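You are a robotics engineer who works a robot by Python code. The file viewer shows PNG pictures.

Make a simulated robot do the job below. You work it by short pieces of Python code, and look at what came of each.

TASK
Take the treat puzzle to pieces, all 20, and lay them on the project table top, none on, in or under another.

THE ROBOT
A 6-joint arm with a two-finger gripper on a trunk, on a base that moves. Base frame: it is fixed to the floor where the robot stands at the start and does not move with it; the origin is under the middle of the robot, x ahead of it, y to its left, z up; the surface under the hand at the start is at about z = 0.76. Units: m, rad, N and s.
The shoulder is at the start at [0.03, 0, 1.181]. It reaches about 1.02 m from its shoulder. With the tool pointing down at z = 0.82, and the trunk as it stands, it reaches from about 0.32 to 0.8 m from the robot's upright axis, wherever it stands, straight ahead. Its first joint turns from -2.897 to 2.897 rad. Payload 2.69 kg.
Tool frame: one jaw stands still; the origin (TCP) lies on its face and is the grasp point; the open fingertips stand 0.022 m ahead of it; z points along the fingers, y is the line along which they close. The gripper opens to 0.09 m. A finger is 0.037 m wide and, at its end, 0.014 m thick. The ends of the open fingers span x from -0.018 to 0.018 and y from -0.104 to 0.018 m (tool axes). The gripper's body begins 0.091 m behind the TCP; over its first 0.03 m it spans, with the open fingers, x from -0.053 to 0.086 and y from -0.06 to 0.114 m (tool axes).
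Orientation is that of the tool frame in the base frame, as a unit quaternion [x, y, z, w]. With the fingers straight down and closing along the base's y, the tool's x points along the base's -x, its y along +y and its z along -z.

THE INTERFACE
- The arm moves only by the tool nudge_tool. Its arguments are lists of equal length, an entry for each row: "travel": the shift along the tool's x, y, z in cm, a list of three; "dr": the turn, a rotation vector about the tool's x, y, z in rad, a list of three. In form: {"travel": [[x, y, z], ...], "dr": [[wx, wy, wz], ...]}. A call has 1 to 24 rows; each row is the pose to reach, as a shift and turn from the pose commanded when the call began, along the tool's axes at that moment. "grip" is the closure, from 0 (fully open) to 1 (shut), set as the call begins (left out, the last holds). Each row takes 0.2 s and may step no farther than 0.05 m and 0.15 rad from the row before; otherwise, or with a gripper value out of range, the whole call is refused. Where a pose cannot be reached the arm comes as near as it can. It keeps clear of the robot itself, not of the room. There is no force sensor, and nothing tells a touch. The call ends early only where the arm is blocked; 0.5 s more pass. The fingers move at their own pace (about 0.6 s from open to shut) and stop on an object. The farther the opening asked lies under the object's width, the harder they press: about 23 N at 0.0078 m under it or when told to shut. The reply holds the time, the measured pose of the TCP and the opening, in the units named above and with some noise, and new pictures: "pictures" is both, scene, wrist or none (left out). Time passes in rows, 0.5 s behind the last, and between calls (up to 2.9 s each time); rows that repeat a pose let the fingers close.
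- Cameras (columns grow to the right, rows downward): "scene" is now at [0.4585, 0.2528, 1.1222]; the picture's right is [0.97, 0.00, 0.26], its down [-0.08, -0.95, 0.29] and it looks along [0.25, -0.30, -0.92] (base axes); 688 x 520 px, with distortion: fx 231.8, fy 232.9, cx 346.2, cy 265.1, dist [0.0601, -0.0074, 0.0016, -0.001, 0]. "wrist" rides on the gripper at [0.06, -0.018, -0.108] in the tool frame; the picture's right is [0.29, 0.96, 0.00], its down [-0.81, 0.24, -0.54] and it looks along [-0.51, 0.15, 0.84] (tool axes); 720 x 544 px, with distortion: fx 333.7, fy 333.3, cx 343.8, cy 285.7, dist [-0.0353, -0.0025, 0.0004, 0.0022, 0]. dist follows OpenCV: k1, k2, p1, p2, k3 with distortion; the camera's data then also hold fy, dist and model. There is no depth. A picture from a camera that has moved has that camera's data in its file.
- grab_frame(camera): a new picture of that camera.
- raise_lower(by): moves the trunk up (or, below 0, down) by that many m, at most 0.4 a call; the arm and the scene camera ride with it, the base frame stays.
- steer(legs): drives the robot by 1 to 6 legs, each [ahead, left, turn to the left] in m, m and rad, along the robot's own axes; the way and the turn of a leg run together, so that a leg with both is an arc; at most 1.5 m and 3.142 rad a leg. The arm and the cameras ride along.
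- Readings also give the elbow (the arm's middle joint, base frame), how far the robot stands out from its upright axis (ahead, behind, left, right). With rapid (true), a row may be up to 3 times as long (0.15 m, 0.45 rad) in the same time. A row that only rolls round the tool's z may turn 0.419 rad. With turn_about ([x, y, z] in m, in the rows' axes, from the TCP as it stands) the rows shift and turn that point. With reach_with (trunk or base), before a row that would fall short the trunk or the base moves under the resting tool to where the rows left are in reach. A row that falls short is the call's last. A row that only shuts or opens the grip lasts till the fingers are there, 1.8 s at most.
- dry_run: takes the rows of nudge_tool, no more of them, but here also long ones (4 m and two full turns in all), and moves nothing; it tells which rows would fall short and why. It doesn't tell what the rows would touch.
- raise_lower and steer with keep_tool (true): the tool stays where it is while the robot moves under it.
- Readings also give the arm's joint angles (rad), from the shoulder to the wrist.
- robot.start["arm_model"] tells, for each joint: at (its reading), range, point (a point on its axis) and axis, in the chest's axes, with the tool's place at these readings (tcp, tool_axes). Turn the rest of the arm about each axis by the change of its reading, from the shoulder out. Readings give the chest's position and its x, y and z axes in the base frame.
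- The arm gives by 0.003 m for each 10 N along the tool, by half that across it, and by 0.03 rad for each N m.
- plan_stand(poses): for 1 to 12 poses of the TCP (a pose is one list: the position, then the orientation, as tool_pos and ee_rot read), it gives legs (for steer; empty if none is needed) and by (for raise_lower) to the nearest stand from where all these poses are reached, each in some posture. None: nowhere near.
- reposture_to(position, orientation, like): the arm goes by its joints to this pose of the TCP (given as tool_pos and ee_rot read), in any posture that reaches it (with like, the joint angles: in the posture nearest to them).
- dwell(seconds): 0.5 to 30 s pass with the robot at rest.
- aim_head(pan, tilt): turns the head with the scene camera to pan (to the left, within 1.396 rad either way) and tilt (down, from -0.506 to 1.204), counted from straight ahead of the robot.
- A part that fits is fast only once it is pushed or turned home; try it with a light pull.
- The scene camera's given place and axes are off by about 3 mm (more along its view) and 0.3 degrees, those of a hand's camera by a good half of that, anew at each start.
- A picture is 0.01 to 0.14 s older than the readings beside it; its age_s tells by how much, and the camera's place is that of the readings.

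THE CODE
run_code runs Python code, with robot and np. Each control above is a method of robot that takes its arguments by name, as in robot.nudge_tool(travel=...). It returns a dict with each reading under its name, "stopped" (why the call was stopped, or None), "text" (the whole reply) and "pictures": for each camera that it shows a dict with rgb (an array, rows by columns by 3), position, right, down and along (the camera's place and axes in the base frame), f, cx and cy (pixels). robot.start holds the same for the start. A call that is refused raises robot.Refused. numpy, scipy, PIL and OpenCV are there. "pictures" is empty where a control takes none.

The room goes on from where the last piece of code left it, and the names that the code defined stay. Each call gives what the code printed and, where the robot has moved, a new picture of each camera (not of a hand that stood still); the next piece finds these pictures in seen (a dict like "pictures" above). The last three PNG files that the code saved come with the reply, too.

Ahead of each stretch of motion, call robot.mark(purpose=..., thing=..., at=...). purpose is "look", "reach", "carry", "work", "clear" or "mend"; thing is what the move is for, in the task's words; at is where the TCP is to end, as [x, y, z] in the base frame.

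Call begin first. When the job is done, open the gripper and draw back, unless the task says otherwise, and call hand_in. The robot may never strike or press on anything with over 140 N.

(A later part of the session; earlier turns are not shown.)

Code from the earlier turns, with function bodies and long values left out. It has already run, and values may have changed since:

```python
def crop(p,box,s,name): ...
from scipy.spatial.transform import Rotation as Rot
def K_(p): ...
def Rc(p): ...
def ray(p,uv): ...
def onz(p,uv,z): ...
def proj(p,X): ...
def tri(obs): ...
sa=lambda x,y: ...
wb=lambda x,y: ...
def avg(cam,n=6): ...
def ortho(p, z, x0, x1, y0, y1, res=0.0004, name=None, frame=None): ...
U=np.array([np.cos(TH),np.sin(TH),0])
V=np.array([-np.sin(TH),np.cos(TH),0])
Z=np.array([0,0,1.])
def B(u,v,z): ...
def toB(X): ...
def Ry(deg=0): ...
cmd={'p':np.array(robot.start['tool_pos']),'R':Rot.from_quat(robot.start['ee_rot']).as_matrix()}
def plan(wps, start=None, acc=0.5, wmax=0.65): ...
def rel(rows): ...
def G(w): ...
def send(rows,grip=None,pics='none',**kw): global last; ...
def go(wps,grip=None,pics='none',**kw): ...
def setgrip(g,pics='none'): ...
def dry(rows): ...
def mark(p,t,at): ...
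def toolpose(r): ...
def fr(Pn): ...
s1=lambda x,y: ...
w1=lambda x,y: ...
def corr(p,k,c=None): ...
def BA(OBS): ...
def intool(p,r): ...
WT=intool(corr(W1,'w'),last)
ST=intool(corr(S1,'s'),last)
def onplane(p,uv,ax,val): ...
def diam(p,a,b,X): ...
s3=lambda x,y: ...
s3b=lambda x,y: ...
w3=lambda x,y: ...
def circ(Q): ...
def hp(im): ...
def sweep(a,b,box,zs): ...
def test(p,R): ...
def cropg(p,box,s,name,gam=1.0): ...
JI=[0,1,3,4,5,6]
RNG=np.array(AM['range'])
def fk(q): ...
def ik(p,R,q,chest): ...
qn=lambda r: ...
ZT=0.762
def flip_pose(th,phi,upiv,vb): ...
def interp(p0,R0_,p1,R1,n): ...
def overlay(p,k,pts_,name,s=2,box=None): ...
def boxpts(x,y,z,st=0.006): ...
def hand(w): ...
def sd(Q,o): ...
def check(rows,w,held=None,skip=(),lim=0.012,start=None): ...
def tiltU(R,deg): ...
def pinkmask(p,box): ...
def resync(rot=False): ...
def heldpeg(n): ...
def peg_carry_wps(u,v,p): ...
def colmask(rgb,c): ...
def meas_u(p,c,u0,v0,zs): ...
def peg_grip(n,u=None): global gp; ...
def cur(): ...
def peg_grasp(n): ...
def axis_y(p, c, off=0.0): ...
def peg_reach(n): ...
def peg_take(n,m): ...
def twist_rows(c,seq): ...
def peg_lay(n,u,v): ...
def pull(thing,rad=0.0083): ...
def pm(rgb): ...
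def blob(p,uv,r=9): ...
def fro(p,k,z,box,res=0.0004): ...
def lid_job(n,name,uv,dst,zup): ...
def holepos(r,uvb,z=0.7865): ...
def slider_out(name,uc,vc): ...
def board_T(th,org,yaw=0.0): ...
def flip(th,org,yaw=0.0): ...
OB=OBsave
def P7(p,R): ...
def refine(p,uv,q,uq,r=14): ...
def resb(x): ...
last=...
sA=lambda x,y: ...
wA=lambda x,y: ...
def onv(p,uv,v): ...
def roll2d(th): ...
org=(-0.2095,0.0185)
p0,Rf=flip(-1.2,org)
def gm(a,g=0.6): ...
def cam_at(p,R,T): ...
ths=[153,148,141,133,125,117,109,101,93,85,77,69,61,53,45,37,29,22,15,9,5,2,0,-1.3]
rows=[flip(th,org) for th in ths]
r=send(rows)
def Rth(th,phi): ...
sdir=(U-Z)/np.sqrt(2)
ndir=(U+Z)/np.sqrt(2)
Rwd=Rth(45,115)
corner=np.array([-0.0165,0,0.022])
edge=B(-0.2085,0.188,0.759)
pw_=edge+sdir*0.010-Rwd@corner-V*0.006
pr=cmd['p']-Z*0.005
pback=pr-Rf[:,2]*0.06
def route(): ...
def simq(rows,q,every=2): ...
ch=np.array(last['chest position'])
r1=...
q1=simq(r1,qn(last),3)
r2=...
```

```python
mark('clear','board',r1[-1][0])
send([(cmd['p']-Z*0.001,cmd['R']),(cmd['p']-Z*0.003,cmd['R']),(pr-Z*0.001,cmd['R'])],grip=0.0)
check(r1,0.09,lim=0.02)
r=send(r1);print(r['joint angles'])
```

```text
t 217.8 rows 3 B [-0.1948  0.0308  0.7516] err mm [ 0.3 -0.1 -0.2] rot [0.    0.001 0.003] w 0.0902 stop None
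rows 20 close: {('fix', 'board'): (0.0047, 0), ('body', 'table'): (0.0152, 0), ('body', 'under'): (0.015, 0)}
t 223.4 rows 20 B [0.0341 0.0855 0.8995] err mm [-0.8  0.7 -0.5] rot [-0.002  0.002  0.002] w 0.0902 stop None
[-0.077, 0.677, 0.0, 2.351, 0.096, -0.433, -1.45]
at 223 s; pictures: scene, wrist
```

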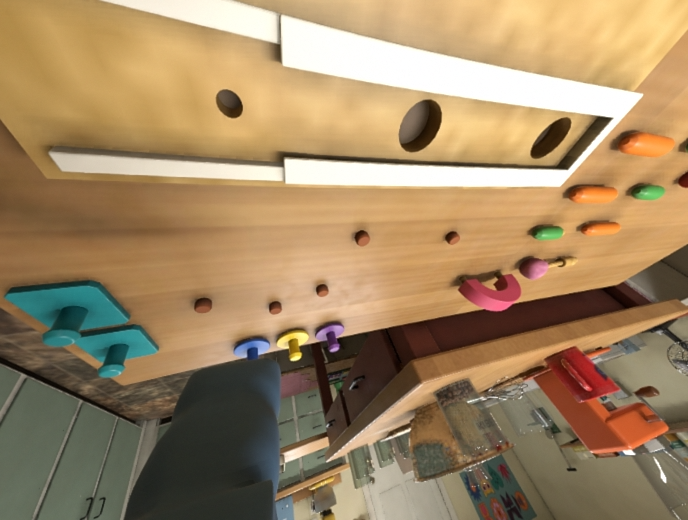

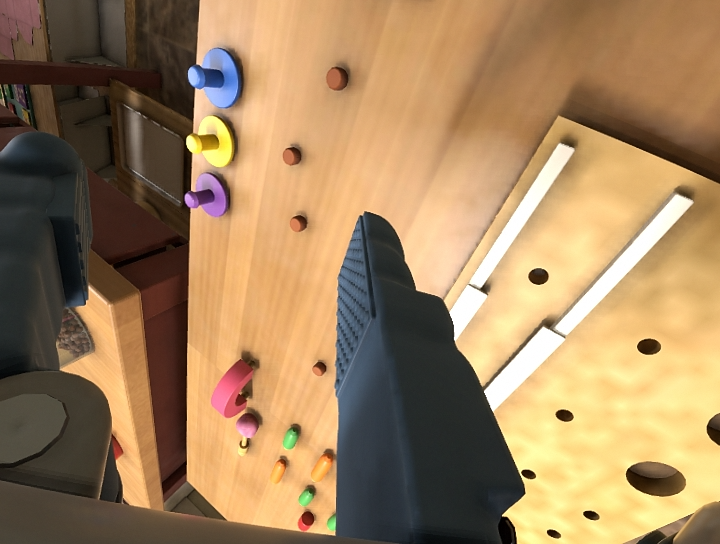

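```python
S20,W20=seen['scene'],seen['wrist'];S20c,W20c=corr(S20,'s'),corr(W20,'w')
crop(S20,(170,210,490,330),5,'a.png')
TR={}
for n,a,b in [('tb',(203,305),(337,78)),('tp',(275,308),(291,156)),('ty',(322,290),(298,223)),('t1',(362,238),None),('t2',(452,238),(319,369))]:
    X=toB(onz(S20c,a,ZT+0.0055));print(n,X,None if b is None else (toB(onz(W20c,b,ZT+0.0055)),toB(tri([(S20c,a),(W20c,b)])[0])));TR[n]=X
    OB[n]=('c',X[0],X[1],0.0068,ZT,ZT+0.012)
print('board far right',toB(onz(W20c,(559,116),0.7865)),toB(onz(S20c,(46,178),0.7865)),'rail far left',toB(onz(S20c,(560,187),0.7965)))
OB['L_arch']=('b',(0.151,0.176),(0.395,0.456),(ZT,0.822));OB['L_arch2']=('b',(0.151,0.176),(0.379,0.472),(ZT,0.81))
Rs=Rth(70,118)
def tipto(u,v,z,R=Rs):return B(u,v,z)-R@corner
```

```text
tb [0.1363 0.0465 0.7675] (array([0.1404, 0.0455, 0.7675]), array([0.1423, 0.0454, 0.7636]))
tp [0.1613 0.1119 0.7675] (array([0.1649, 0.1118, 0.7675]), array([0.1667, 0.1125, 0.7645]))
ty [0.1385 0.1648 0.7675] (array([0.1428, 0.1645, 0.7675]), array([0.1455, 0.167 , 0.7628]))
t1 [0.0608 0.1958 0.7675] None
t2 [0.0693 0.3117 0.7675] (array([0.0726, 0.3132, 0.7675]), array([0.0741, 0.3187, 0.7627]))
board far right [-0.0001  0.0194  0.7865] [-0.0022  0.0191  0.7865] rail far left [-0.0106  0.3548  0.7965]
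at 223 s; pictures: a.png
```

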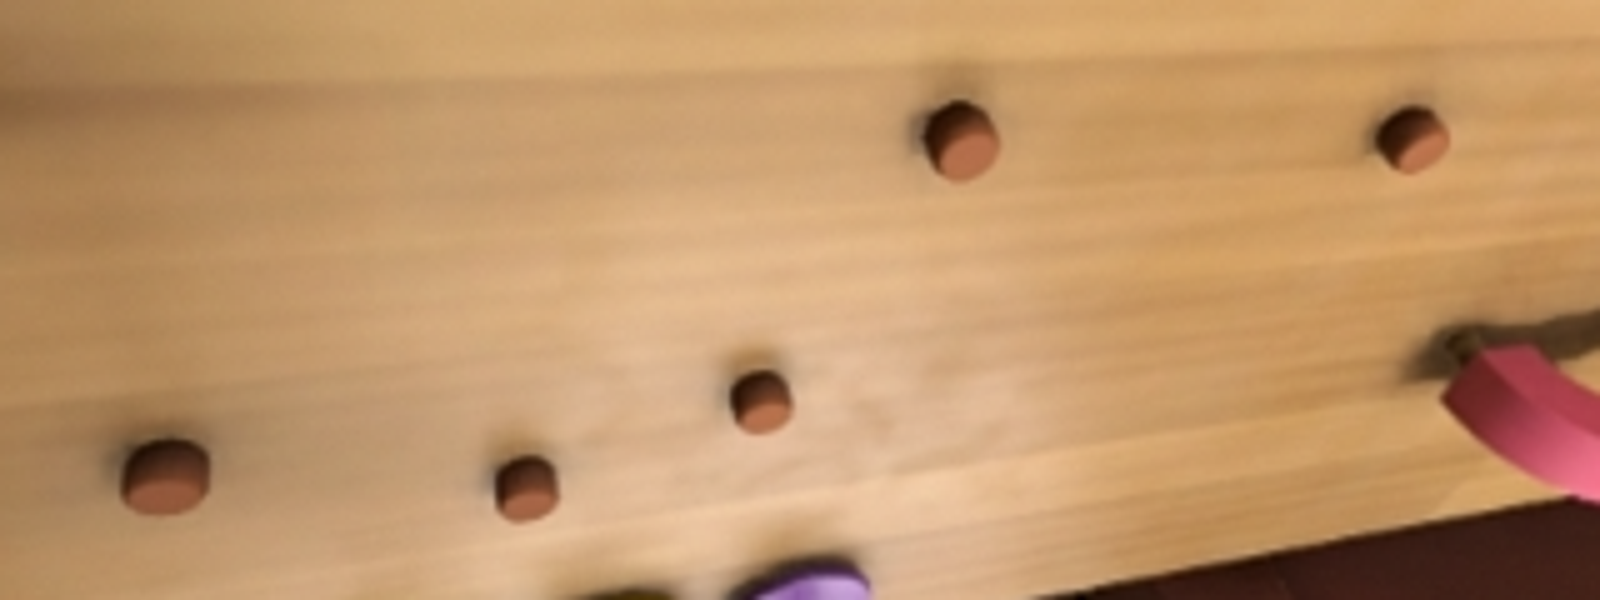

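```python
import inspect
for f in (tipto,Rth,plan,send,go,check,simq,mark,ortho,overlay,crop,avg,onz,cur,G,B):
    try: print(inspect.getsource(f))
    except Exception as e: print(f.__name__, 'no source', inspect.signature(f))
print(OB.keys()); print(TR)
print(toB(cmd['p']), cmd['R'])
ps=avg('scene',3); pw=avg('wrist',3)
from PIL import Image
Image.fromarray(np.uint8(ps['rgb'])).resize((1376,1040),Image.LANCZOS).save('s.png')
Image.fromarray(np.uint8(pw['rgb'])).resize((1440,1088),Image.LANCZOS).save('w.png')
```

```text
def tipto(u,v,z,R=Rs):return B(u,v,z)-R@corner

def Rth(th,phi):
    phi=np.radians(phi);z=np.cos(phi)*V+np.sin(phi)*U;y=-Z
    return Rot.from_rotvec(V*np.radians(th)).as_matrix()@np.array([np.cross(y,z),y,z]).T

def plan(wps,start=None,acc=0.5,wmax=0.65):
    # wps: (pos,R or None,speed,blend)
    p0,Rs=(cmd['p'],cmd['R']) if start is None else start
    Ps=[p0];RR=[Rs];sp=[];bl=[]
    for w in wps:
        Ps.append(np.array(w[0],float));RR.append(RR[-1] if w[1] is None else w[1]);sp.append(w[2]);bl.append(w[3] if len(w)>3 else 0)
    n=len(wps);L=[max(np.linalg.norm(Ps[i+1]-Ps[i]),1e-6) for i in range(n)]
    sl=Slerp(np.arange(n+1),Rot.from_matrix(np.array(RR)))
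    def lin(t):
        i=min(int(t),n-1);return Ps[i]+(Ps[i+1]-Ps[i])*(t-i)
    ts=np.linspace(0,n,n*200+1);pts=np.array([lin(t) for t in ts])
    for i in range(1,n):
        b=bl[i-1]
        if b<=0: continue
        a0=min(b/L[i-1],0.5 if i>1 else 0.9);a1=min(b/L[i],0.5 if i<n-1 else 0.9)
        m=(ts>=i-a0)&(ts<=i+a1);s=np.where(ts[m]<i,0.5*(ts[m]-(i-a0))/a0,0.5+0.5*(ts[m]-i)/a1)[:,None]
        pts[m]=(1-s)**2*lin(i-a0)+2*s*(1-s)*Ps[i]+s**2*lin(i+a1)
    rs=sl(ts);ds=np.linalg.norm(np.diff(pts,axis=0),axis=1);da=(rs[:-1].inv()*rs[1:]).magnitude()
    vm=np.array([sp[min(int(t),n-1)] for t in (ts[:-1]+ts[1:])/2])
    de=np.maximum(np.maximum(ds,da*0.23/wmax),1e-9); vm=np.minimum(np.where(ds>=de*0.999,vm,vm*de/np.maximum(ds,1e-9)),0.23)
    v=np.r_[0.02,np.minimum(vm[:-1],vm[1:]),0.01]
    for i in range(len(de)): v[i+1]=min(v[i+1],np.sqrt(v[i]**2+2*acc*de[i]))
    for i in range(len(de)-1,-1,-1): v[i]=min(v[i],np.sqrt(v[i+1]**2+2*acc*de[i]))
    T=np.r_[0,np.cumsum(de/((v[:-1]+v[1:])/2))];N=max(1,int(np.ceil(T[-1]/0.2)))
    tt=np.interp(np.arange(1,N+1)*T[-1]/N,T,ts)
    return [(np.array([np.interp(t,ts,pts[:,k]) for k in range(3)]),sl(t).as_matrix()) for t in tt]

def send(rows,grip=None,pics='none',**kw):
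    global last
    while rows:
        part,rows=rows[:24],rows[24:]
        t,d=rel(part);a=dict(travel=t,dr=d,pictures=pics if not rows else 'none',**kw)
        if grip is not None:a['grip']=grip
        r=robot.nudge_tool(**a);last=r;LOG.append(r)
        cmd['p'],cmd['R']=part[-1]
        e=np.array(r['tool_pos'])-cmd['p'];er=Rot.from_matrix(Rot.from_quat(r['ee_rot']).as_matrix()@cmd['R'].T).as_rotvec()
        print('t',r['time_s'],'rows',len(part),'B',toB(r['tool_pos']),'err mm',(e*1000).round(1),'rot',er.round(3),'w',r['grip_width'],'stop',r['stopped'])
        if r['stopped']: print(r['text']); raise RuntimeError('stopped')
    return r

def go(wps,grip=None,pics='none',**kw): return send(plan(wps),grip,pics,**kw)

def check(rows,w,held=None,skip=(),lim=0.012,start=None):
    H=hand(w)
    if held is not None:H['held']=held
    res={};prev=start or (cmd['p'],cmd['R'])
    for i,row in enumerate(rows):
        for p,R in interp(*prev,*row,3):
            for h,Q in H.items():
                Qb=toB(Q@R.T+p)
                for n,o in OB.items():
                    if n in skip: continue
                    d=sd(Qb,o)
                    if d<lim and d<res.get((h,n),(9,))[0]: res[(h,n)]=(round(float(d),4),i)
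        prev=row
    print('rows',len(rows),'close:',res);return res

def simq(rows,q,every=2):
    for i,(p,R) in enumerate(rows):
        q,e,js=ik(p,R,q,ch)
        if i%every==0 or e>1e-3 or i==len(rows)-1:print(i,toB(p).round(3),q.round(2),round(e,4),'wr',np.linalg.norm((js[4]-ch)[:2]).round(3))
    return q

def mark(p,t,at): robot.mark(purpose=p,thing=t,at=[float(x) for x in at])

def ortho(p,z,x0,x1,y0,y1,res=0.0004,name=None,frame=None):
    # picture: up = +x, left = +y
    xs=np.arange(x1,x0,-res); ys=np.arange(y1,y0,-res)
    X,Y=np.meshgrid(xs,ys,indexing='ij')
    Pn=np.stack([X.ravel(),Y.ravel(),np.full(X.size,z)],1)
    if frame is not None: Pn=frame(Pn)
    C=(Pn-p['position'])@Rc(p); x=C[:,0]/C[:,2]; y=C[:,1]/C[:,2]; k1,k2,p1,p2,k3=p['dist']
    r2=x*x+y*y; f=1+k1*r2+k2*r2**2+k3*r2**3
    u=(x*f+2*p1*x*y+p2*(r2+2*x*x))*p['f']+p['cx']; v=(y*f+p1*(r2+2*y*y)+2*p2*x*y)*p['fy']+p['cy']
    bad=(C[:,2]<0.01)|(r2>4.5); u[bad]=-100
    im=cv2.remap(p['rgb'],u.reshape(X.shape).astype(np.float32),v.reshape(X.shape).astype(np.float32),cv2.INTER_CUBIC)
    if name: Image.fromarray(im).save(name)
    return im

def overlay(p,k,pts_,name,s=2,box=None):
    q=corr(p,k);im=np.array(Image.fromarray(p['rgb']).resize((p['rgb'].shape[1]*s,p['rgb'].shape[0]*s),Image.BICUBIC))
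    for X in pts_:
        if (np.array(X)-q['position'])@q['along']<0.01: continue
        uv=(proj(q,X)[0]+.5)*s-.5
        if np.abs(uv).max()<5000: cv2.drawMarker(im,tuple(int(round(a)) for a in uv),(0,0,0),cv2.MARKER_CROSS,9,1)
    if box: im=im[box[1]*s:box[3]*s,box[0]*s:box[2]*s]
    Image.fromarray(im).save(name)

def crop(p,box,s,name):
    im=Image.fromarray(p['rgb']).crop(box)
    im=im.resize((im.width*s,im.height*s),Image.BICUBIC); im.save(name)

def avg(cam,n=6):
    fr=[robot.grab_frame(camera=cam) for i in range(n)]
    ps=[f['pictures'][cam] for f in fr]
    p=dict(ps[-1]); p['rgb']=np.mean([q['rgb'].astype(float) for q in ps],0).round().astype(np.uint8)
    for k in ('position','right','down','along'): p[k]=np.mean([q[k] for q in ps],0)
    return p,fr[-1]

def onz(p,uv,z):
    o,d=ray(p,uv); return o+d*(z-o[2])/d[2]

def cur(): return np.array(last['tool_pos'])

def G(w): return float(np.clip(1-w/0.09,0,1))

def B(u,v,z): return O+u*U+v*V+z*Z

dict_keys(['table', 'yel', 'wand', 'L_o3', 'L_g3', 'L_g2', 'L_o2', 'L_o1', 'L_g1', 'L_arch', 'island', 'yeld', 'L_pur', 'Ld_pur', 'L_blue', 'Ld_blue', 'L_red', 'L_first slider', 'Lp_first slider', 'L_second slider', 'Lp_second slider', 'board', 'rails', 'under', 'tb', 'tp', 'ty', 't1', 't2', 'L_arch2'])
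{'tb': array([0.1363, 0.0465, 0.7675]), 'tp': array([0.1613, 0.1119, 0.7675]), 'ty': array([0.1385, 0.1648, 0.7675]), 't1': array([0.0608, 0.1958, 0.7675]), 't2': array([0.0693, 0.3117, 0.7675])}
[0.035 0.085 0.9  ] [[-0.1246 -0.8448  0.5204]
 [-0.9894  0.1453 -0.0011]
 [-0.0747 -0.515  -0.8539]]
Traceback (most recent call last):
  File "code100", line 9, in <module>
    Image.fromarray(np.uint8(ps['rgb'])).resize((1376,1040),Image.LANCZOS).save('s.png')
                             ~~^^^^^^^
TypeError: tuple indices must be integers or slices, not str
at 223 s; pictures: none, as the robot has not moved
```

```python
ps=ps[0]; pw=pw[0]
Image.fromarray(np.uint8(ps['rgb'])).resize((1376,1040),Image.LANCZOS).save('s.png')
Image.fromarray(np.uint8(pw['rgb'])).resize((1440,1088),Image.LANCZOS).save('w.png')
for k in ('board','rails','under','t1','t2','L_arch2','L_arch','table'): print(k,OB[k])
print(Rs, corner, toB(pw_), sdir, ndir)
```

```text
board ('b', (-0.2085, 0.0015000000000000013), (0.0175, 0.35650000000000004), (0.758, 0.787))
rails ('b', (-0.07049999999999998, -0.005499999999999977), (0.0235, 0.35250000000000004), (0.78, 0.798))
under ('b', (-0.14, 0.298), (-0.071, 0.94), (0.0, 0.72))
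t1 ('c', np.float64(0.06080957021827054), np.float64(0.1958093069459346), 0.0068, 0.762, 0.774)
t2 ('c', np.float64(0.06927436540567398), np.float64(0.3117279518516244), 0.0068, 0.762, 0.774)
L_arch2 ('b', (0.151, 0.176), (0.379, 0.472), (0.762, 0.81))
L_arch ('b', (0.151, 0.176), (0.395, 0.456), (0.762, 0.822))
table ('b', (-0.14, 0.298), (-0.071, 0.94), (0.72, 0.762))
[[-0.3079 -0.9261  0.218 ]
 [-0.8429  0.1593 -0.5139]
 [ 0.4412 -0.342  -0.8297]] [-0.0165  0.      0.022 ] [-0.2205  0.1763  0.771 ] [ 0.6969 -0.1199 -0.7071] [ 0.6969 -0.1199  0.7071]
at 223 s; pictures: s.png, w.png
```

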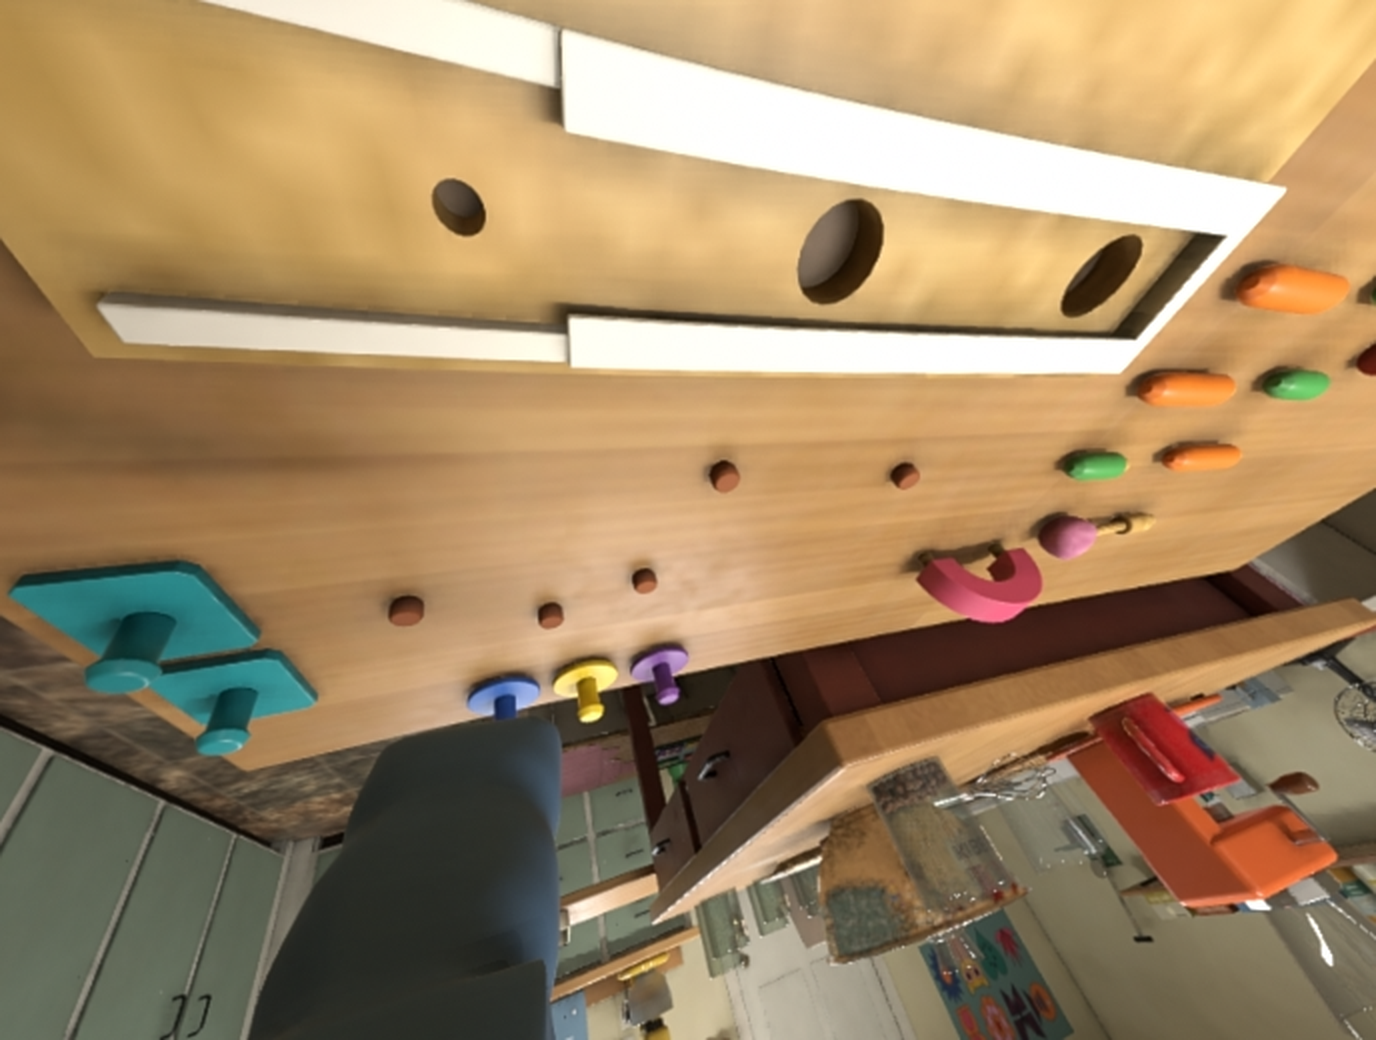

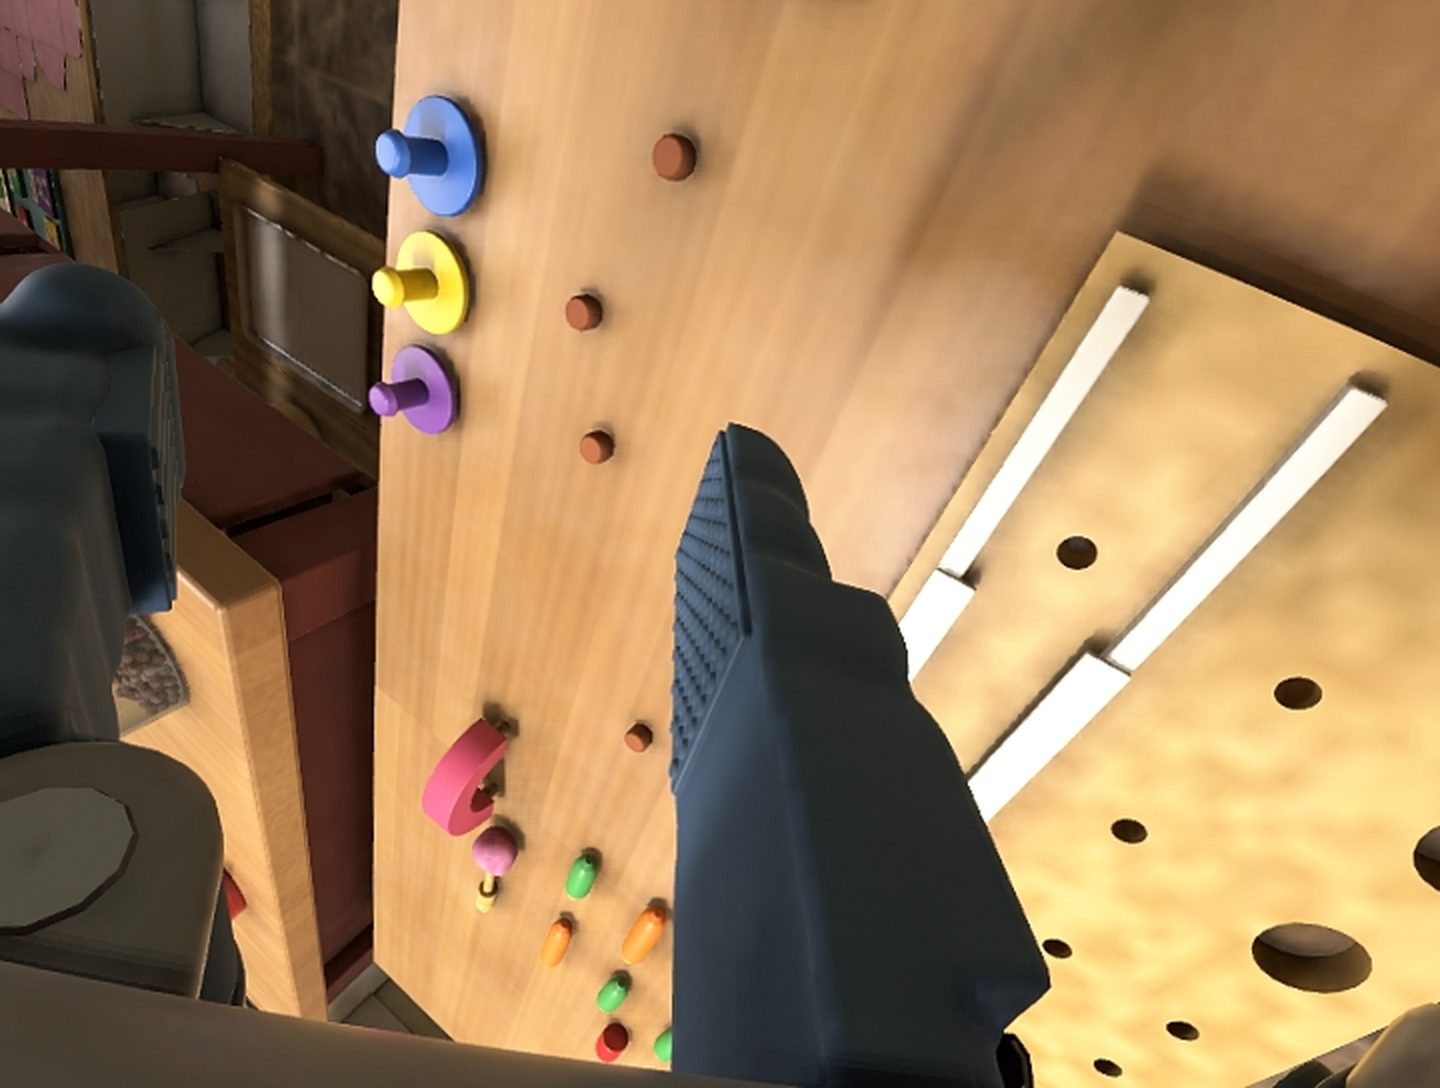

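```python
qs=corr(ps,'s');qw=corr(pw,'w')
for n,uv in dict(t1=(724/2,478/2),t2=(905/2,477/2),tb=(406/2,611/2),tp=(551/2,616/2),ty=(645/2,581/2)).items():
    print(n,toB(onz(qs,uv,ZT+0.0065)).round(4))
for n,uv in dict(t2=(638/2,737/2),tb=(674/2,157/2),tp=(584/2,312/2),ty=(596/2,447/2)).items():
    print('w',n,toB(onz(qw,uv,ZT+0.0065)).round(4))
print(RNG[JI], ch, qn(last))
def Rz(d): return Rot.from_rotvec(Z*np.radians(d)).as_matrix()
q0=qn(last)
for th in (68,72):
  for psi in (-20,-10,0,10,20):
    R=Rz(psi)@Rth(th,90)
    out=[]
    q=q0
    for (u,v) in ((0.045,0.195),(0.11,0.195),(0.055,0.313),(0.11,0.313)):
        p=B(u,v,0.767)-R@np.array([0,0,0.022])
        q,e,js=ik(p,R,q,ch);out.append((q[3:].round(2).tolist(),round(e,3)))
    print(th,psi,out)
```

```text
t1 [0.0612 0.1955 0.7685]
t2 [0.0692 0.3116 0.7685]
tb [0.1357 0.0467 0.7685]
tp [0.1599 0.1124 0.7685]
ty [0.1382 0.1651 0.7685]
w t2 [0.0725 0.3112 0.7685]
w tb [0.1396 0.0457 0.7685]
w tp [0.1632 0.111  0.7685]
w ty [0.1421 0.1643 0.7685]
[[-2.8623  2.8623]
 [-1.4661  2.0595]
 [ 0.0349  2.5656]
 [-2.8623  2.8623]
 [-2.0071  2.0071]
 [-3.002   3.002 ]] [ 0.0646 -0.0131  1.1816] [-0.077  0.677  2.351  0.096 -0.433 -1.45 ]
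Traceback (most recent call last):
  File "code102", line 16, in <module>
    q,e,js=ik(p,R,q,ch);out.append((q[3:].round(2).tolist(),round(e,3)))
           ~~^^^^^^^^^^
  File "code14", line 13, in ik
    t,Rt,js,ax=fk(q);e=np.r_[p-chest-t,0.3*Rot.from_matrix(R@Rt.T).as_rotvec()]
               ~~^^^
  File "code14", line 8, in fk
    Rj=Rot.from_rotvec(ax[-1]*(q[k]-q0[j])).as_matrix();R=Rj@R;t=Rj@(t-p)+p
                                    ~~^^^
IndexError: index 6 is out of bounds for axis 0 with size 6
at 223 s; pictures: none, as the robot has not moved
```

```python
am=robot.start['arm_model']
q0=np.array(am['at'])
qq=qn(last); print(fk(qq)[0]+ch-cur())
for th in (68,72):
  for psi in (-20,-10,0,10,20):
    R=Rz(psi)@Rth(th,90)
    out=[]
    q=qq
    for (u,v) in ((0.045,0.195),(0.11,0.195),(0.055,0.313),(0.11,0.313)):
        p=B(u,v,0.767)-R@np.array([0,0,0.022])
        q,e,js=ik(p,R,q,ch);out.append((q[3:].round(2).tolist(),round(float(e),3)))
    print(th,psi,out)
```

```text
[-0.0014 -0.0037  0.0046]
68 -20 [([1.43, -0.31, -2.11], 0.0), ([1.8, -0.3, -2.57], 0.0), ([2.1, -0.39, -2.64], 0.0), ([2.27, -0.43, -2.89], 0.0)]
68 -10 [([1.11, -0.28, -1.97], 0.0), ([1.53, -0.23, -2.48], 0.0), ([1.91, -0.32, -2.63], 0.0), ([2.16, -0.34, -2.96], 0.0)]
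68 0 [([0.77, -0.27, -1.83], 0.0), ([1.18, -0.18, -2.31], 0.0), ([1.67, -0.25, -2.58], 0.0), ([2.04, -0.25, -3.0], 0.005)]
68 10 [([0.45, -0.27, -1.71], 0.0), ([0.71, -0.14, -2.04], 0.0), ([1.36, -0.19, -2.46], 0.0), ([1.91, -0.17, -3.0], 0.02)]
68 20 [([0.14, -0.27, -1.61], 0.0), ([0.13, -0.13, -1.66], 0.0), ([0.93, -0.14, -2.21], 0.0), ([1.75, -0.09, -3.0], 0.03)]
72 -20 [([1.68, -0.24, -2.38], 0.0), ([2.13, -0.27, -2.91], 0.0), ([2.31, -0.37, -2.87], 0.0), ([2.48, -0.44, -3.0], 0.032)]
72 -10 [([1.38, -0.2, -2.27], 0.0), ([2.0, -0.2, -2.96], 0.0), ([2.21, -0.3, -2.95], 0.0), ([2.43, -0.35, -3.0], 0.072)]
72 0 [([1.02, -0.18, -2.1], 0.0), ([1.84, -0.14, -2.99], 0.0), ([2.1, -0.23, -3.0], 0.006), ([2.42, -0.28, -3.0], 0.12)]
72 10 [([0.62, -0.16, -1.89], 0.0), ([1.65, -0.07, -2.99], 0.0), ([1.98, -0.16, -3.0], 0.025), ([2.44, -0.2, -3.0], 0.184)]
72 20 [([0.19, -0.15, -1.67], 0.0), ([1.0, -0.01, -2.54], 0.0), ([1.84, -0.09, -3.0], 0.041), ([2.58, -0.14, -3.0], 0.278)]
at 223 s; pictures: none, as the robot has not moved
```

```python
for th in (67,69):
 for phi in (95,100,105):
  for psi in (0,8,16):
    R=Rz(psi)@Rth(th,phi)
    out=[]
    q=qq
    x=R[:,0]; n=np.cross(Z,x); n/=np.linalg.norm(n)
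    for (u,v) in ((0.045,0.195),(0.107,0.2),(0.055,0.313),(0.107,0.318)):
        p=B(u,v,0.767)-R@np.array([-0.005,0,0.022])
        q,e,js=ik(p,R,q,ch);out.append((q[3:].round(2).tolist(),round(float(e),3)))
    print(th,phi,psi,'dir',round(np.degrees(np.arctan2(n@V,n@U))),out)
```

```text
67 95 0 dir -2 [([1.1, -0.32, -2.12], 0.0), ([1.47, -0.27, -2.56], 0.0), ([1.85, -0.34, -2.72], 0.0), ([2.08, -0.37, -3.0], 0.007)]
67 95 8 dir 6 [([0.84, -0.31, -2.02], 0.0), ([1.19, -0.23, -2.44], 0.0), ([1.65, -0.29, -2.67], 0.0), ([1.96, -0.3, -3.0], 0.013)]
67 95 16 dir 14 [([0.59, -0.31, -1.93], 0.0), ([0.88, -0.2, -2.28], 0.0), ([1.4, -0.24, -2.58], 0.0), ([1.81, -0.23, -3.0], 0.012)]
67 100 0 dir -4 [([1.42, -0.37, -2.39], 0.0), ([1.71, -0.36, -2.77], 0.0), ([2.02, -0.45, -2.87], 0.0), ([2.18, -0.48, -3.0], 0.029)]
67 100 8 dir 4 [([1.17, -0.35, -2.3], 0.0), ([1.49, -0.31, -2.69], 0.0), ([1.86, -0.39, -2.85], 0.0), ([2.06, -0.41, -3.0], 0.035)]
67 100 16 dir 12 [([0.92, -0.35, -2.2], 0.0), ([1.23, -0.27, -2.58], 0.0), ([1.66, -0.33, -2.79], 0.0), ([1.91, -0.33, -3.0], 0.035)]
67 105 0 dir -6 [([1.66, -0.45, -2.59], 0.0), ([1.87, -0.46, -2.89], 0.0), ([2.14, -0.56, -2.97], 0.0), ([2.24, -0.6, -3.0], 0.044)]
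67 105 8 dir 2 [([1.43, -0.42, -2.5], 0.0), ([1.67, -0.4, -2.83], 0.0), ([1.99, -0.49, -2.95], 0.0), ([2.12, -0.52, -3.0], 0.048)]
67 105 16 dir 10 [([1.18, -0.4, -2.41], 0.0), ([1.44, -0.36, -2.75], 0.0), ([1.81, -0.43, -2.91], 0.0), ([1.99, -0.44, -3.0], 0.048)]
69 95 0 dir -2 [([1.22, -0.28, -2.25], 0.0), ([1.66, -0.25, -2.76], 0.0), ([1.99, -0.34, -2.87], 0.0), ([2.22, -0.37, -3.0], 0.05)]
69 95 8 dir 6 [([0.95, -0.27, -2.14], 0.0), ([1.42, -0.2, -2.67], 0.0), ([1.83, -0.28, -2.86], 0.0), ([2.13, -0.3, -3.0], 0.067)]
69 95 16 dir 14 [([0.69, -0.26, -2.04], 0.0), ([1.12, -0.16, -2.52], 0.0), ([1.63, -0.22, -2.81], 0.0), ([2.04, -0.23, -3.0], 0.083)]
69 100 0 dir -4 [([1.54, -0.35, -2.53], 0.0), ([1.86, -0.35, -2.92], 0.0), ([2.13, -0.45, -2.99], 0.0), ([2.28, -0.49, -3.0], 0.062)]
69 100 8 dir 4 [([1.3, -0.32, -2.43], 0.0), ([1.66, -0.3, -2.87], 0.0), ([1.99, -0.38, -2.99], 0.0), ([2.18, -0.42, -3.0], 0.074)]
69 100 16 dir 12 [([1.04, -0.31, -2.33], 0.0), ([1.43, -0.25, -2.79], 0.0), ([1.82, -0.32, -2.96], 0.0), ([2.07, -0.34, -3.0], 0.084)]
69 105 0 dir -5 [([1.76, -0.43, -2.71], 0.0), ([1.98, -0.46, -3.0], 0.004), ([2.22, -0.56, -3.0], 0.017), ([2.32, -0.61, -3.0], 0.07)]
69 105 8 dir 3 [([1.54, -0.4, -2.63], 0.0), ([1.8, -0.4, -2.98], 0.0), ([2.09, -0.49, -3.0], 0.018), ([2.22, -0.53, -3.0], 0.079)]
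69 105 16 dir 11 [([1.3, -0.37, -2.54], 0.0), ([1.59, -0.34, -2.91], 0.0), ([1.93, -0.43, -3.0], 0.013), ([2.1, -0.45, -3.0], 0.085)]
at 223 s; pictures: none, as the robot has not moved
```

```python
print([k for k in last.keys()]); print(last['text'][-900:])
for dz in (0.0,0.08,0.14,0.2):
  c2=ch+Z*dz
  for th,psi in ((68,0),(68,10),(68,20)):
    R=Rz(psi)@Rth(th,90)
    out=[];q=ik(cmd['p'],cmd['R'],qq,c2)[0]
    for (u,v) in ((0.045,0.195),(0.107,0.2),(0.055,0.313),(0.107,0.318)):
        p=B(u,v,0.767)-R@np.array([0,0,0.022])
        q,e,js=ik(p,R,q,c2);out.append((q[2:].round(2).tolist(),round(float(e),3)))
    print(dz,th,psi,out)
  print('  wedge',ik(pw_,Rwd,qq,c2)[0].round(2))
```

```text
['stopped', 'text', 'time_s', 'tool_pos', 'ee_rot', 'grip_width', 'joint angles', 'elbow', "joints allow a turn about the tool's z of", 'trunk travel left (down, up)', 'robot x, y, heading', 'stands out', 'chest position', 'chest axes', 'head pan, tilt', 'pictures']
time_s: 223.4
tool_pos: [0.5831, 0.018, 0.8995]
ee_rot: [-0.63, 0.728, -0.177, 0.203]
grip_width: 0.0902
joint angles: [-0.077, 0.677, 0.0, 2.351, 0.096, -0.433, -1.45]
elbow: [0.371, 0.0139, 1.4762]
joints allow a turn about the tool's z of: [4.363, -1.571]
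trunk travel left (down, up): [-0.25, 0.29]
robot x, y, heading: [0.0608, -0.0103, -0.003]
stands out: [0.614, 0.27, 0.27, 0.27]
chest position: [0.0659, -0.0095, 1.1813]
chest axes: [[1.0, 0.0, -0.0029], [0.0, 1.0, -0.0001], [0.0029, 0.0001, 1.0]]
head pan, tilt: [-0.265, 0.305]
0.0 68 0 [([2.01, 0.77, -0.27, -1.83], 0.0), ([1.83, 1.19, -0.18, -2.32], 0.0), ([1.77, 1.67, -0.25, -2.58], 0.0), ([1.61, 2.05, -0.26, -3.0], 0.004)]
0.0 68 10 [([2.04, 0.45, -0.27, -1.71], 0.0), ([1.85, 0.73, -0.15, -2.05], 0.0), ([1.8, 1.36, -0.19, -2.46], 0.0), ([1.65, 1.92, -0.17, -3.0], 0.02)]
0.0 68 20 [([2.05, 0.14, -0.27, -1.61], 0.0), ([1.86, 0.16, -0.13, -1.68], 0.0), ([1.82, 0.93, -0.14, -2.21], 0.0), ([1.67, 1.76, -0.09, -3.0], 0.03)]
  wedge [-1.17  1.2   2.25  1.65 -0.8  -1.56]
0.08 68 0 [([1.9, 0.6, -0.33, -1.66], 0.0), ([1.72, 0.88, -0.22, -2.0], 0.0), ([1.66, 1.4, -0.25, -2.29], 0.0), ([1.5, 1.82, -0.24, -2.78], 0.0)]
0.08 68 10 [([1.92, 0.35, -0.34, -1.61], 0.0), ([1.74, 0.49, -0.21, -1.81], 0.0), ([1.69, 1.03, -0.21, -2.11], 0.0), ([1.53, 1.55, -0.16, -2.7], 0.0)]
0.08 68 20 [([1.93, 0.11, -0.35, -1.58], 0.0), ([1.75, 0.1, -0.2, -1.62], 0.0), ([1.71, 0.62, -0.19, -1.9], 0.0), ([1.55, 1.13, -0.1, -2.47], 0.0)]
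  wedge [-1.17  1.41  2.08  1.61 -0.8  -1.5 ]
0.14 68 0 [([1.79, 0.55, -0.36, -1.6], 0.0), ([1.61, 0.79, -0.24, -1.91], 0.0), ([1.54, 1.29, -0.25, -2.18], 0.0), ([1.38, 1.73, -0.23, -2.69], 0.0)]
0.14 68 10 [([1.81, 0.32, -0.38, -1.58], 0.0), ([1.63, 0.43, -0.23, -1.75], 0.0), ([1.58, 0.92, -0.23, -2.01], 0.0), ([1.41, 1.42, -0.17, -2.56], 0.0)]
0.14 68 20 [([1.82, 0.1, -0.39, -1.57], 0.0), ([1.64, 0.09, -0.23, -1.61], 0.0), ([1.6, 0.54, -0.22, -1.82], 0.0), ([1.44, 0.94, -0.11, -2.28], 0.0)]
  wedge [-1.17  1.56  1.94  1.61 -0.8  -1.51]
0.2 68 0 [([1.65, 0.53, -0.37, -1.59], 0.0), ([1.47, 0.77, -0.25, -1.88], 0.0), ([1.4, 1.27, -0.26, -2.17], 0.0), ([1.23, 1.74, -0.23, -2.7], 0.0)]
0.2 68 10 [([1.67, 0.31, -0.39, -1.57], 0.0), ([1.49, 0.42, -0.24, -1.73], 0.0), ([1.44, 0.9, -0.23, -1.98], 0.0), ([1.27, 1.42, -0.17, -2.57], 0.0)]
0.2 68 20 [([1.68, 0.1, -0.4, -1.57], 0.0), ([1.5, 0.09, -0.24, -1.6], 0.0), ([1.46, 0.52, -0.22, -1.8], 0.0), ([1.29, 0.94, -0.11, -2.27], 0.0)]
  wedge [-1.17  1.7   1.77  1.64 -0.8  -1.54]
at 223 s; pictures: none, as the robot has not moved
```

```python
for th in (65,66,67):
 for phi in (84,87,90):
  for psi in (-15,-8,0):
    R=Rz(psi)@Rth(th,phi)
    out=[];q=qq
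    x=R[:,0]; n=np.cross(Z,x); n/=np.linalg.norm(n)
    c=B(0.071,0.3115,0.767)
    for s in (-0.016,0.032):
        p=c+n*s-R@np.array([0,0,0.022])
        q,e,js=ik(p,R,q,ch);out.append((q[3:].round(2).tolist(),round(float(e),3)))
    H=hand(0.09); 
    print(th,phi,psi,'dir',round(np.degrees(np.arctan2(n@V,n@U))),out,'cam z',round((H['scam']@R.T+p)[:,2].min(),4))
```

```text
65 84 -15 dir -12 [([1.43, -0.3, -2.08], 0.0), ([1.61, -0.27, -2.33], 0.0)] cam z 0.8014
65 84 -8 dir -5 [([1.18, -0.27, -1.96], 0.0), ([1.42, -0.23, -2.27], 0.0)] cam z 0.8014
65 84 0 dir 3 [([0.85, -0.24, -1.79], 0.0), ([1.14, -0.18, -2.14], 0.0)] cam z 0.8014
65 87 -15 dir -14 [([1.67, -0.34, -2.3], 0.0), ([1.82, -0.32, -2.53], 0.0)] cam z 0.8016
65 87 -8 dir -7 [([1.45, -0.29, -2.21], 0.0), ([1.67, -0.27, -2.51], 0.0)] cam z 0.8016
65 87 0 dir 1 [([1.16, -0.25, -2.07], 0.0), ([1.47, -0.21, -2.44], 0.0)] cam z 0.8016
65 90 -15 dir -15 [([1.86, -0.38, -2.48], 0.0), ([1.97, -0.38, -2.67], 0.0)] cam z 0.8015
65 90 -8 dir -8 [([1.67, -0.33, -2.42], 0.0), ([1.85, -0.33, -2.67], 0.0)] cam z 0.8015
65 90 0 dir 0 [([1.42, -0.28, -2.31], 0.0), ([1.69, -0.26, -2.65], 0.0)] cam z 0.8015
66 84 -15 dir -13 [([1.48, -0.28, -2.13], 0.0), ([1.68, -0.26, -2.41], 0.0)] cam z 0.8037
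66 84 -8 dir -6 [([1.23, -0.25, -2.01], 0.0), ([1.51, -0.21, -2.36], 0.0)] cam z 0.8037
66 84 0 dir 2 [([0.89, -0.22, -1.84], 0.0), ([1.25, -0.16, -2.25], 0.0)] cam z 0.8037
66 87 -15 dir -14 [([1.73, -0.32, -2.36], 0.0), ([1.88, -0.31, -2.6], 0.0)] cam z 0.8039
66 87 -8 dir -7 [([1.51, -0.28, -2.28], 0.0), ([1.76, -0.26, -2.59], 0.0)] cam z 0.8039
66 87 0 dir 1 [([1.22, -0.23, -2.14], 0.0), ([1.58, -0.2, -2.56], 0.0)] cam z 0.8039
66 90 -15 dir -15 [([1.91, -0.37, -2.53], 0.0), ([2.03, -0.38, -2.73], 0.0)] cam z 0.8039
66 90 -8 dir -8 [([1.74, -0.32, -2.48], 0.0), ([1.92, -0.32, -2.74], 0.0)] cam z 0.8039
66 90 0 dir 0 [([1.49, -0.27, -2.39], 0.0), ([1.78, -0.26, -2.75], 0.0)] cam z 0.8039
67 84 -15 dir -13 [([1.54, -0.27, -2.19], 0.0), ([1.76, -0.25, -2.49], 0.0)] cam z 0.806
67 84 -8 dir -6 [([1.29, -0.23, -2.08], 0.0), ([1.61, -0.2, -2.47], 0.0)] cam z 0.806
67 84 0 dir 2 [([0.94, -0.2, -1.89], 0.0), ([1.39, -0.14, -2.39], 0.0)] cam z 0.806
67 87 -15 dir -14 [([1.79, -0.31, -2.43], 0.0), ([1.95, -0.31, -2.67], 0.0)] cam z 0.8062
67 87 -8 dir -7 [([1.58, -0.26, -2.35], 0.0), ([1.85, -0.25, -2.69], 0.0)] cam z 0.8062
67 87 0 dir 1 [([1.3, -0.22, -2.22], 0.0), ([1.7, -0.19, -2.68], 0.0)] cam z 0.8062
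67 90 -15 dir -15 [([1.97, -0.37, -2.59], 0.0), ([2.09, -0.37, -2.79], 0.0)] cam z 0.8062
67 90 -8 dir -8 [([1.8, -0.31, -2.56], 0.0), ([2.0, -0.31, -2.82], 0.0)] cam z 0.8062
67 90 0 dir 0 [([1.57, -0.26, -2.48], 0.0), ([1.88, -0.25, -2.85], 0.0)] cam z 0.8062
at 223 s; pictures: none, as the robot has not moved
```

```python
crop(pw,(320,195,460,335),7,'c.png')
Rt=Rot.from_quat(last['ee_rot']).as_matrix();pt=cur()
# profile of the finger's -x side: intersect rays with plane x=-0.0165.. in tool frame
for uv in [(729/2,424/2),(745/2,425/2),(765/2,434/2),(785/2,455/2),(800/2,480/2),(808/2,510/2),(830/2,580/2),(748/2,632/2)]:
    o,d=ray(qw,uv);o=Rt.T@(o-pt);d=Rt.T@d
    print(uv,[ (o+d*(x-o[0])/d[0]).round(4).tolist() for x in (0.0165,0.008)])
```

```text
(364.5, 212.0) [[0.0165, 0.0013, 0.0148], [0.008, 0.0056, 0.0402]]
(372.5, 212.5) [[0.0165, 0.0047, 0.0169], [0.008, 0.0097, 0.0428]]
(382.5, 217.0) [[0.0165, 0.0087, 0.015], [0.008, 0.0145, 0.0405]]
(392.5, 227.5) [[0.0165, 0.0117, 0.0067], [0.008, 0.0182, 0.0305]]
(400.0, 240.0) [[0.0165, 0.0131, -0.0032], [0.008, 0.0199, 0.0185]]
(404.0, 255.0) [[0.0165, 0.0127, -0.0146], [0.008, 0.0194, 0.0048]]
(415.0, 290.0) [[0.0165, 0.0125, -0.0346], [0.008, 0.0192, -0.0194]]
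(374.0, 316.0) [[0.0165, -0.0002, -0.0504], [0.008, 0.0038, -0.0385]]
at 223 s; pictures: c.png
```

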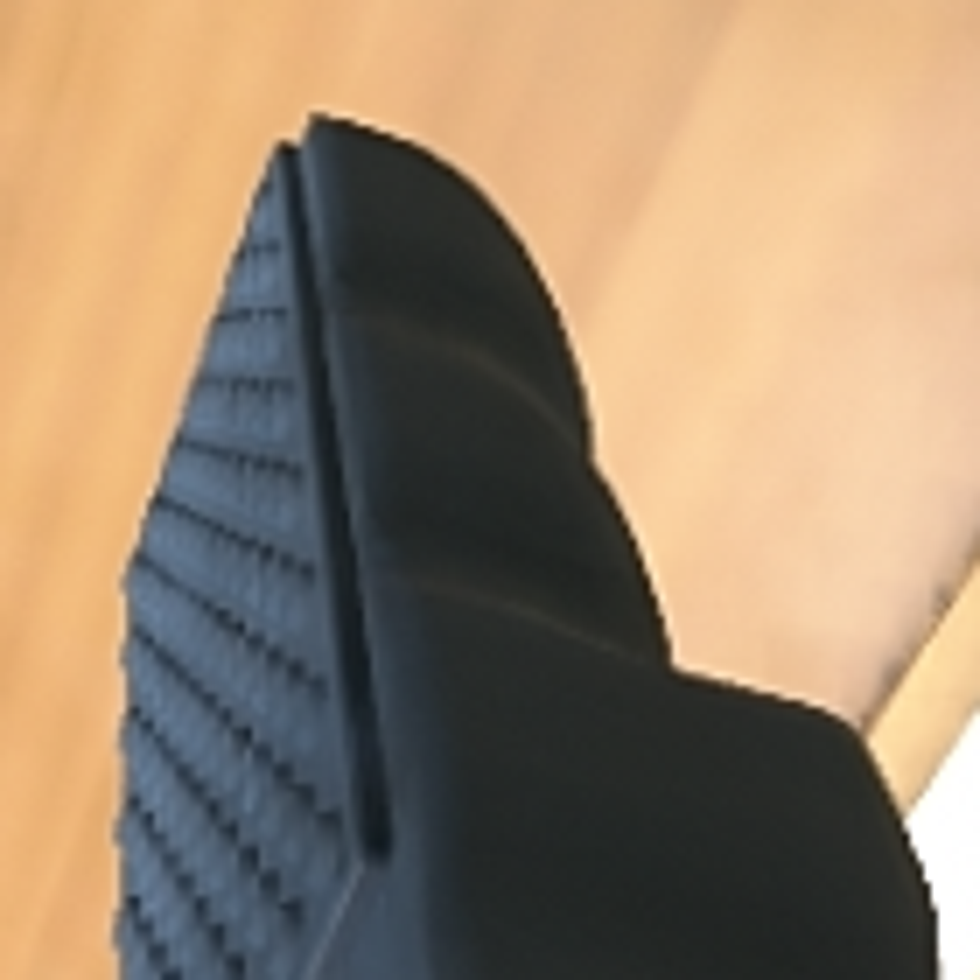

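```python
Rn=Rz(-3)@Rth(68,87)
x=Rn[:,0]; nn=np.cross(Z,x); nn/=np.linalg.norm(nn); print(nn@U,nn@V)
tipc=np.array([0,0,0.022])
def tp_(c,s,dz=0): return B(c[0],c[1],ZT+0.0075+dz)+nn*s-Rn@tipc
c1=(0.063,0.195);c2=(0.071,0.3115)
ra=plan([(tp_(c1,-0.024,0.035),Rn,0.2,0.025),(tp_(c1,-0.017),None,0.08,0)])
rb=plan([(tp_(c1,0.040),None,0.05,0)],start=ra[-1])
rc=plan([(tp_(c1,0.028,0.025),None,0.12,0.02),(tp_(c2,-0.024,0.025),None,0.18,0.02),(tp_(c2,-0.017),None,0.08,0)],start=rb[-1])
rd=plan([(tp_(c2,0.032),None,0.04,0)],start=rc[-1])
check(ra,0.09);check(rb,0.09,start=ra[-1],skip=('t1',));check(rc,0.09,start=rb[-1],skip=('t1',));check(rd,0.09,start=rc[-1],skip=('t1','t2'))
qe=simq(ra+rb+rc+rd,qq,2)
dry(ra+rb)
```

```text
0.9994644181054009 -0.03272425616010769
rows 7 close: {('fix', 'table'): (-0.0001, 6), ('fix', 't1'): (0.008, 6), ('fix', 'rails'): (0.0104, 6)}
rows 6 close: {('fix', 'table'): (-0.0001, 5)}
rows 7 close: {('fix', 'table'): (-0.0001, 6), ('fix', 't2'): (0.0085, 6)}
rows 7 close: {('fix', 'table'): (-0.0001, 6)}
0 [0.035 0.096 0.892] [-0.12  0.71  2.32  0.16 -0.42 -1.46] 0.0 wr 0.402
2 [0.032 0.155 0.852] [-0.26  0.82  2.19  0.44 -0.32 -1.57] 0.0001 wr 0.439
4 [0.033 0.193 0.816] [-0.33  0.91  2.07  0.67 -0.25 -1.7 ] 0.0 wr 0.469
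6 [0.038 0.195 0.79 ] [-0.33  0.98  2.03  0.61 -0.27 -1.65] 0.0001 wr 0.474
8 [0.057 0.194 0.79 ] [-0.31  0.99  1.98  0.68 -0.24 -1.73] 0.0 wr 0.49
10 [0.076 0.194 0.79 ] [-0.29  1.    1.92  0.77 -0.2  -1.85] 0.0 wr 0.508
12 [0.095 0.193 0.79 ] [-0.27  1.02  1.87  0.88 -0.17 -1.98] 0.0001 wr 0.524
14 [0.077 0.21  0.815] [-0.32  0.95  1.92  1.02 -0.18 -2.08] 0.0001 wr 0.515
16 [0.052 0.275 0.815] [-0.46  0.97  1.88  1.38 -0.2  -2.31] 0.0001 wr 0.528
18 [0.043 0.311 0.8  ] [-0.53  1.01  1.81  1.54 -0.22 -2.41] 0.0 wr 0.542
20 [0.053 0.311 0.79 ] [-0.51  1.04  1.78  1.56 -0.21 -2.43] 0.0 wr 0.549
22 [0.067 0.311 0.79 ] [-0.5   1.06  1.74  1.66 -0.21 -2.56] 0.0 wr 0.561
24 [0.081 0.31  0.79 ] [-0.48  1.07  1.7   1.78 -0.21 -2.69] 0.0 wr 0.572
26 [0.095 0.31  0.79 ] [-0.46  1.08  1.66  1.89 -0.21 -2.82] 0.0 wr 0.583
every row is in reach
at 223 s; pictures: scene, wrist
```

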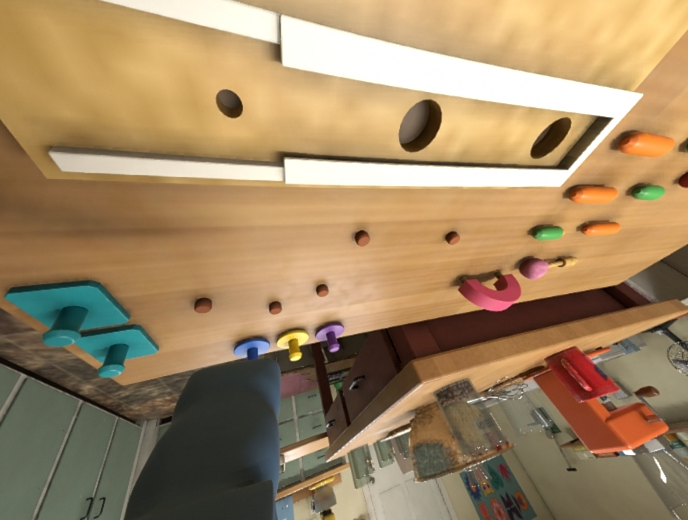

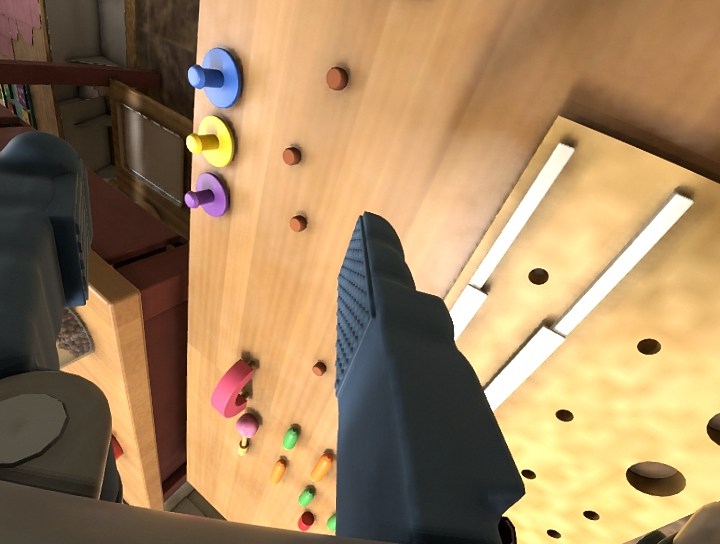

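```python
mark('reach','treat',ra[-1][0]); r=send(ra); print(r['joint angles'])
```

```text
t 225.3 rows 7 B [0.0377 0.1961 0.7902] err mm [0.2 1.3 0.3] rot [-0.     0.     0.002] w 0.0902 stop None
[-0.325, 0.967, 0.0, 2.044, 0.581, -0.274, -1.625]
at 225 s; pictures: scene, wrist
```

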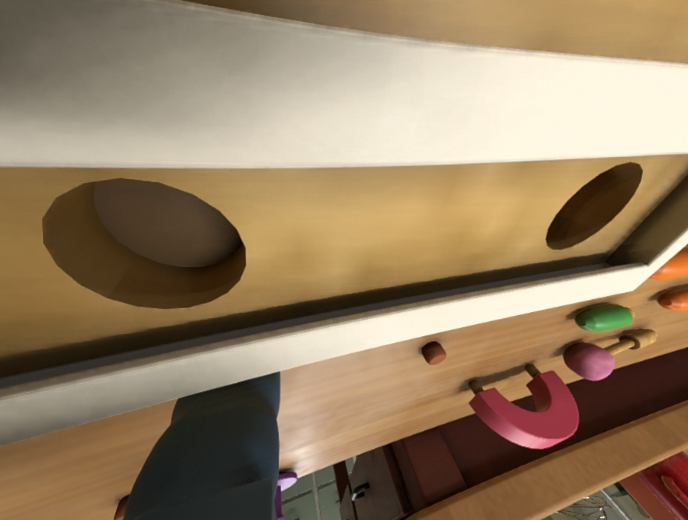

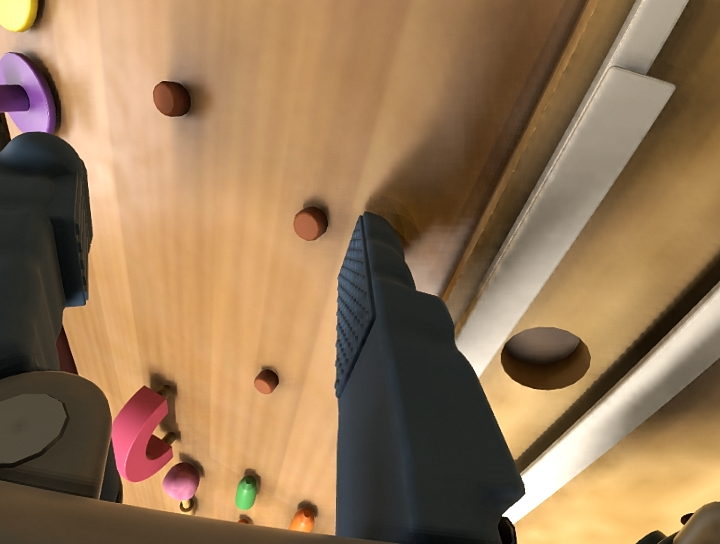

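```python
qw=corr(seen['wrist'],'w')
print(toB(onz(qw,(310,223),ZT+0.0065)), toB(onz(qw,(266,381),ZT+0.0065)))
Rt=Rot.from_quat(last['ee_rot']).as_matrix();pt=cur()
overlay(seen['wrist'],'w',[pt+Rt@np.array([x,0,0.022]) for x in (-0.0165,-0.008,0,0.008,0.0165)]+[B(0.063,0.195,0.773),B(0.063,0.195,0.762)],'o.png',5,(270,170,430,320))
```

```text
[0.0654 0.1959 0.7685] [0.0733 0.3116 0.7685]
at 225 s; pictures: o.png
```

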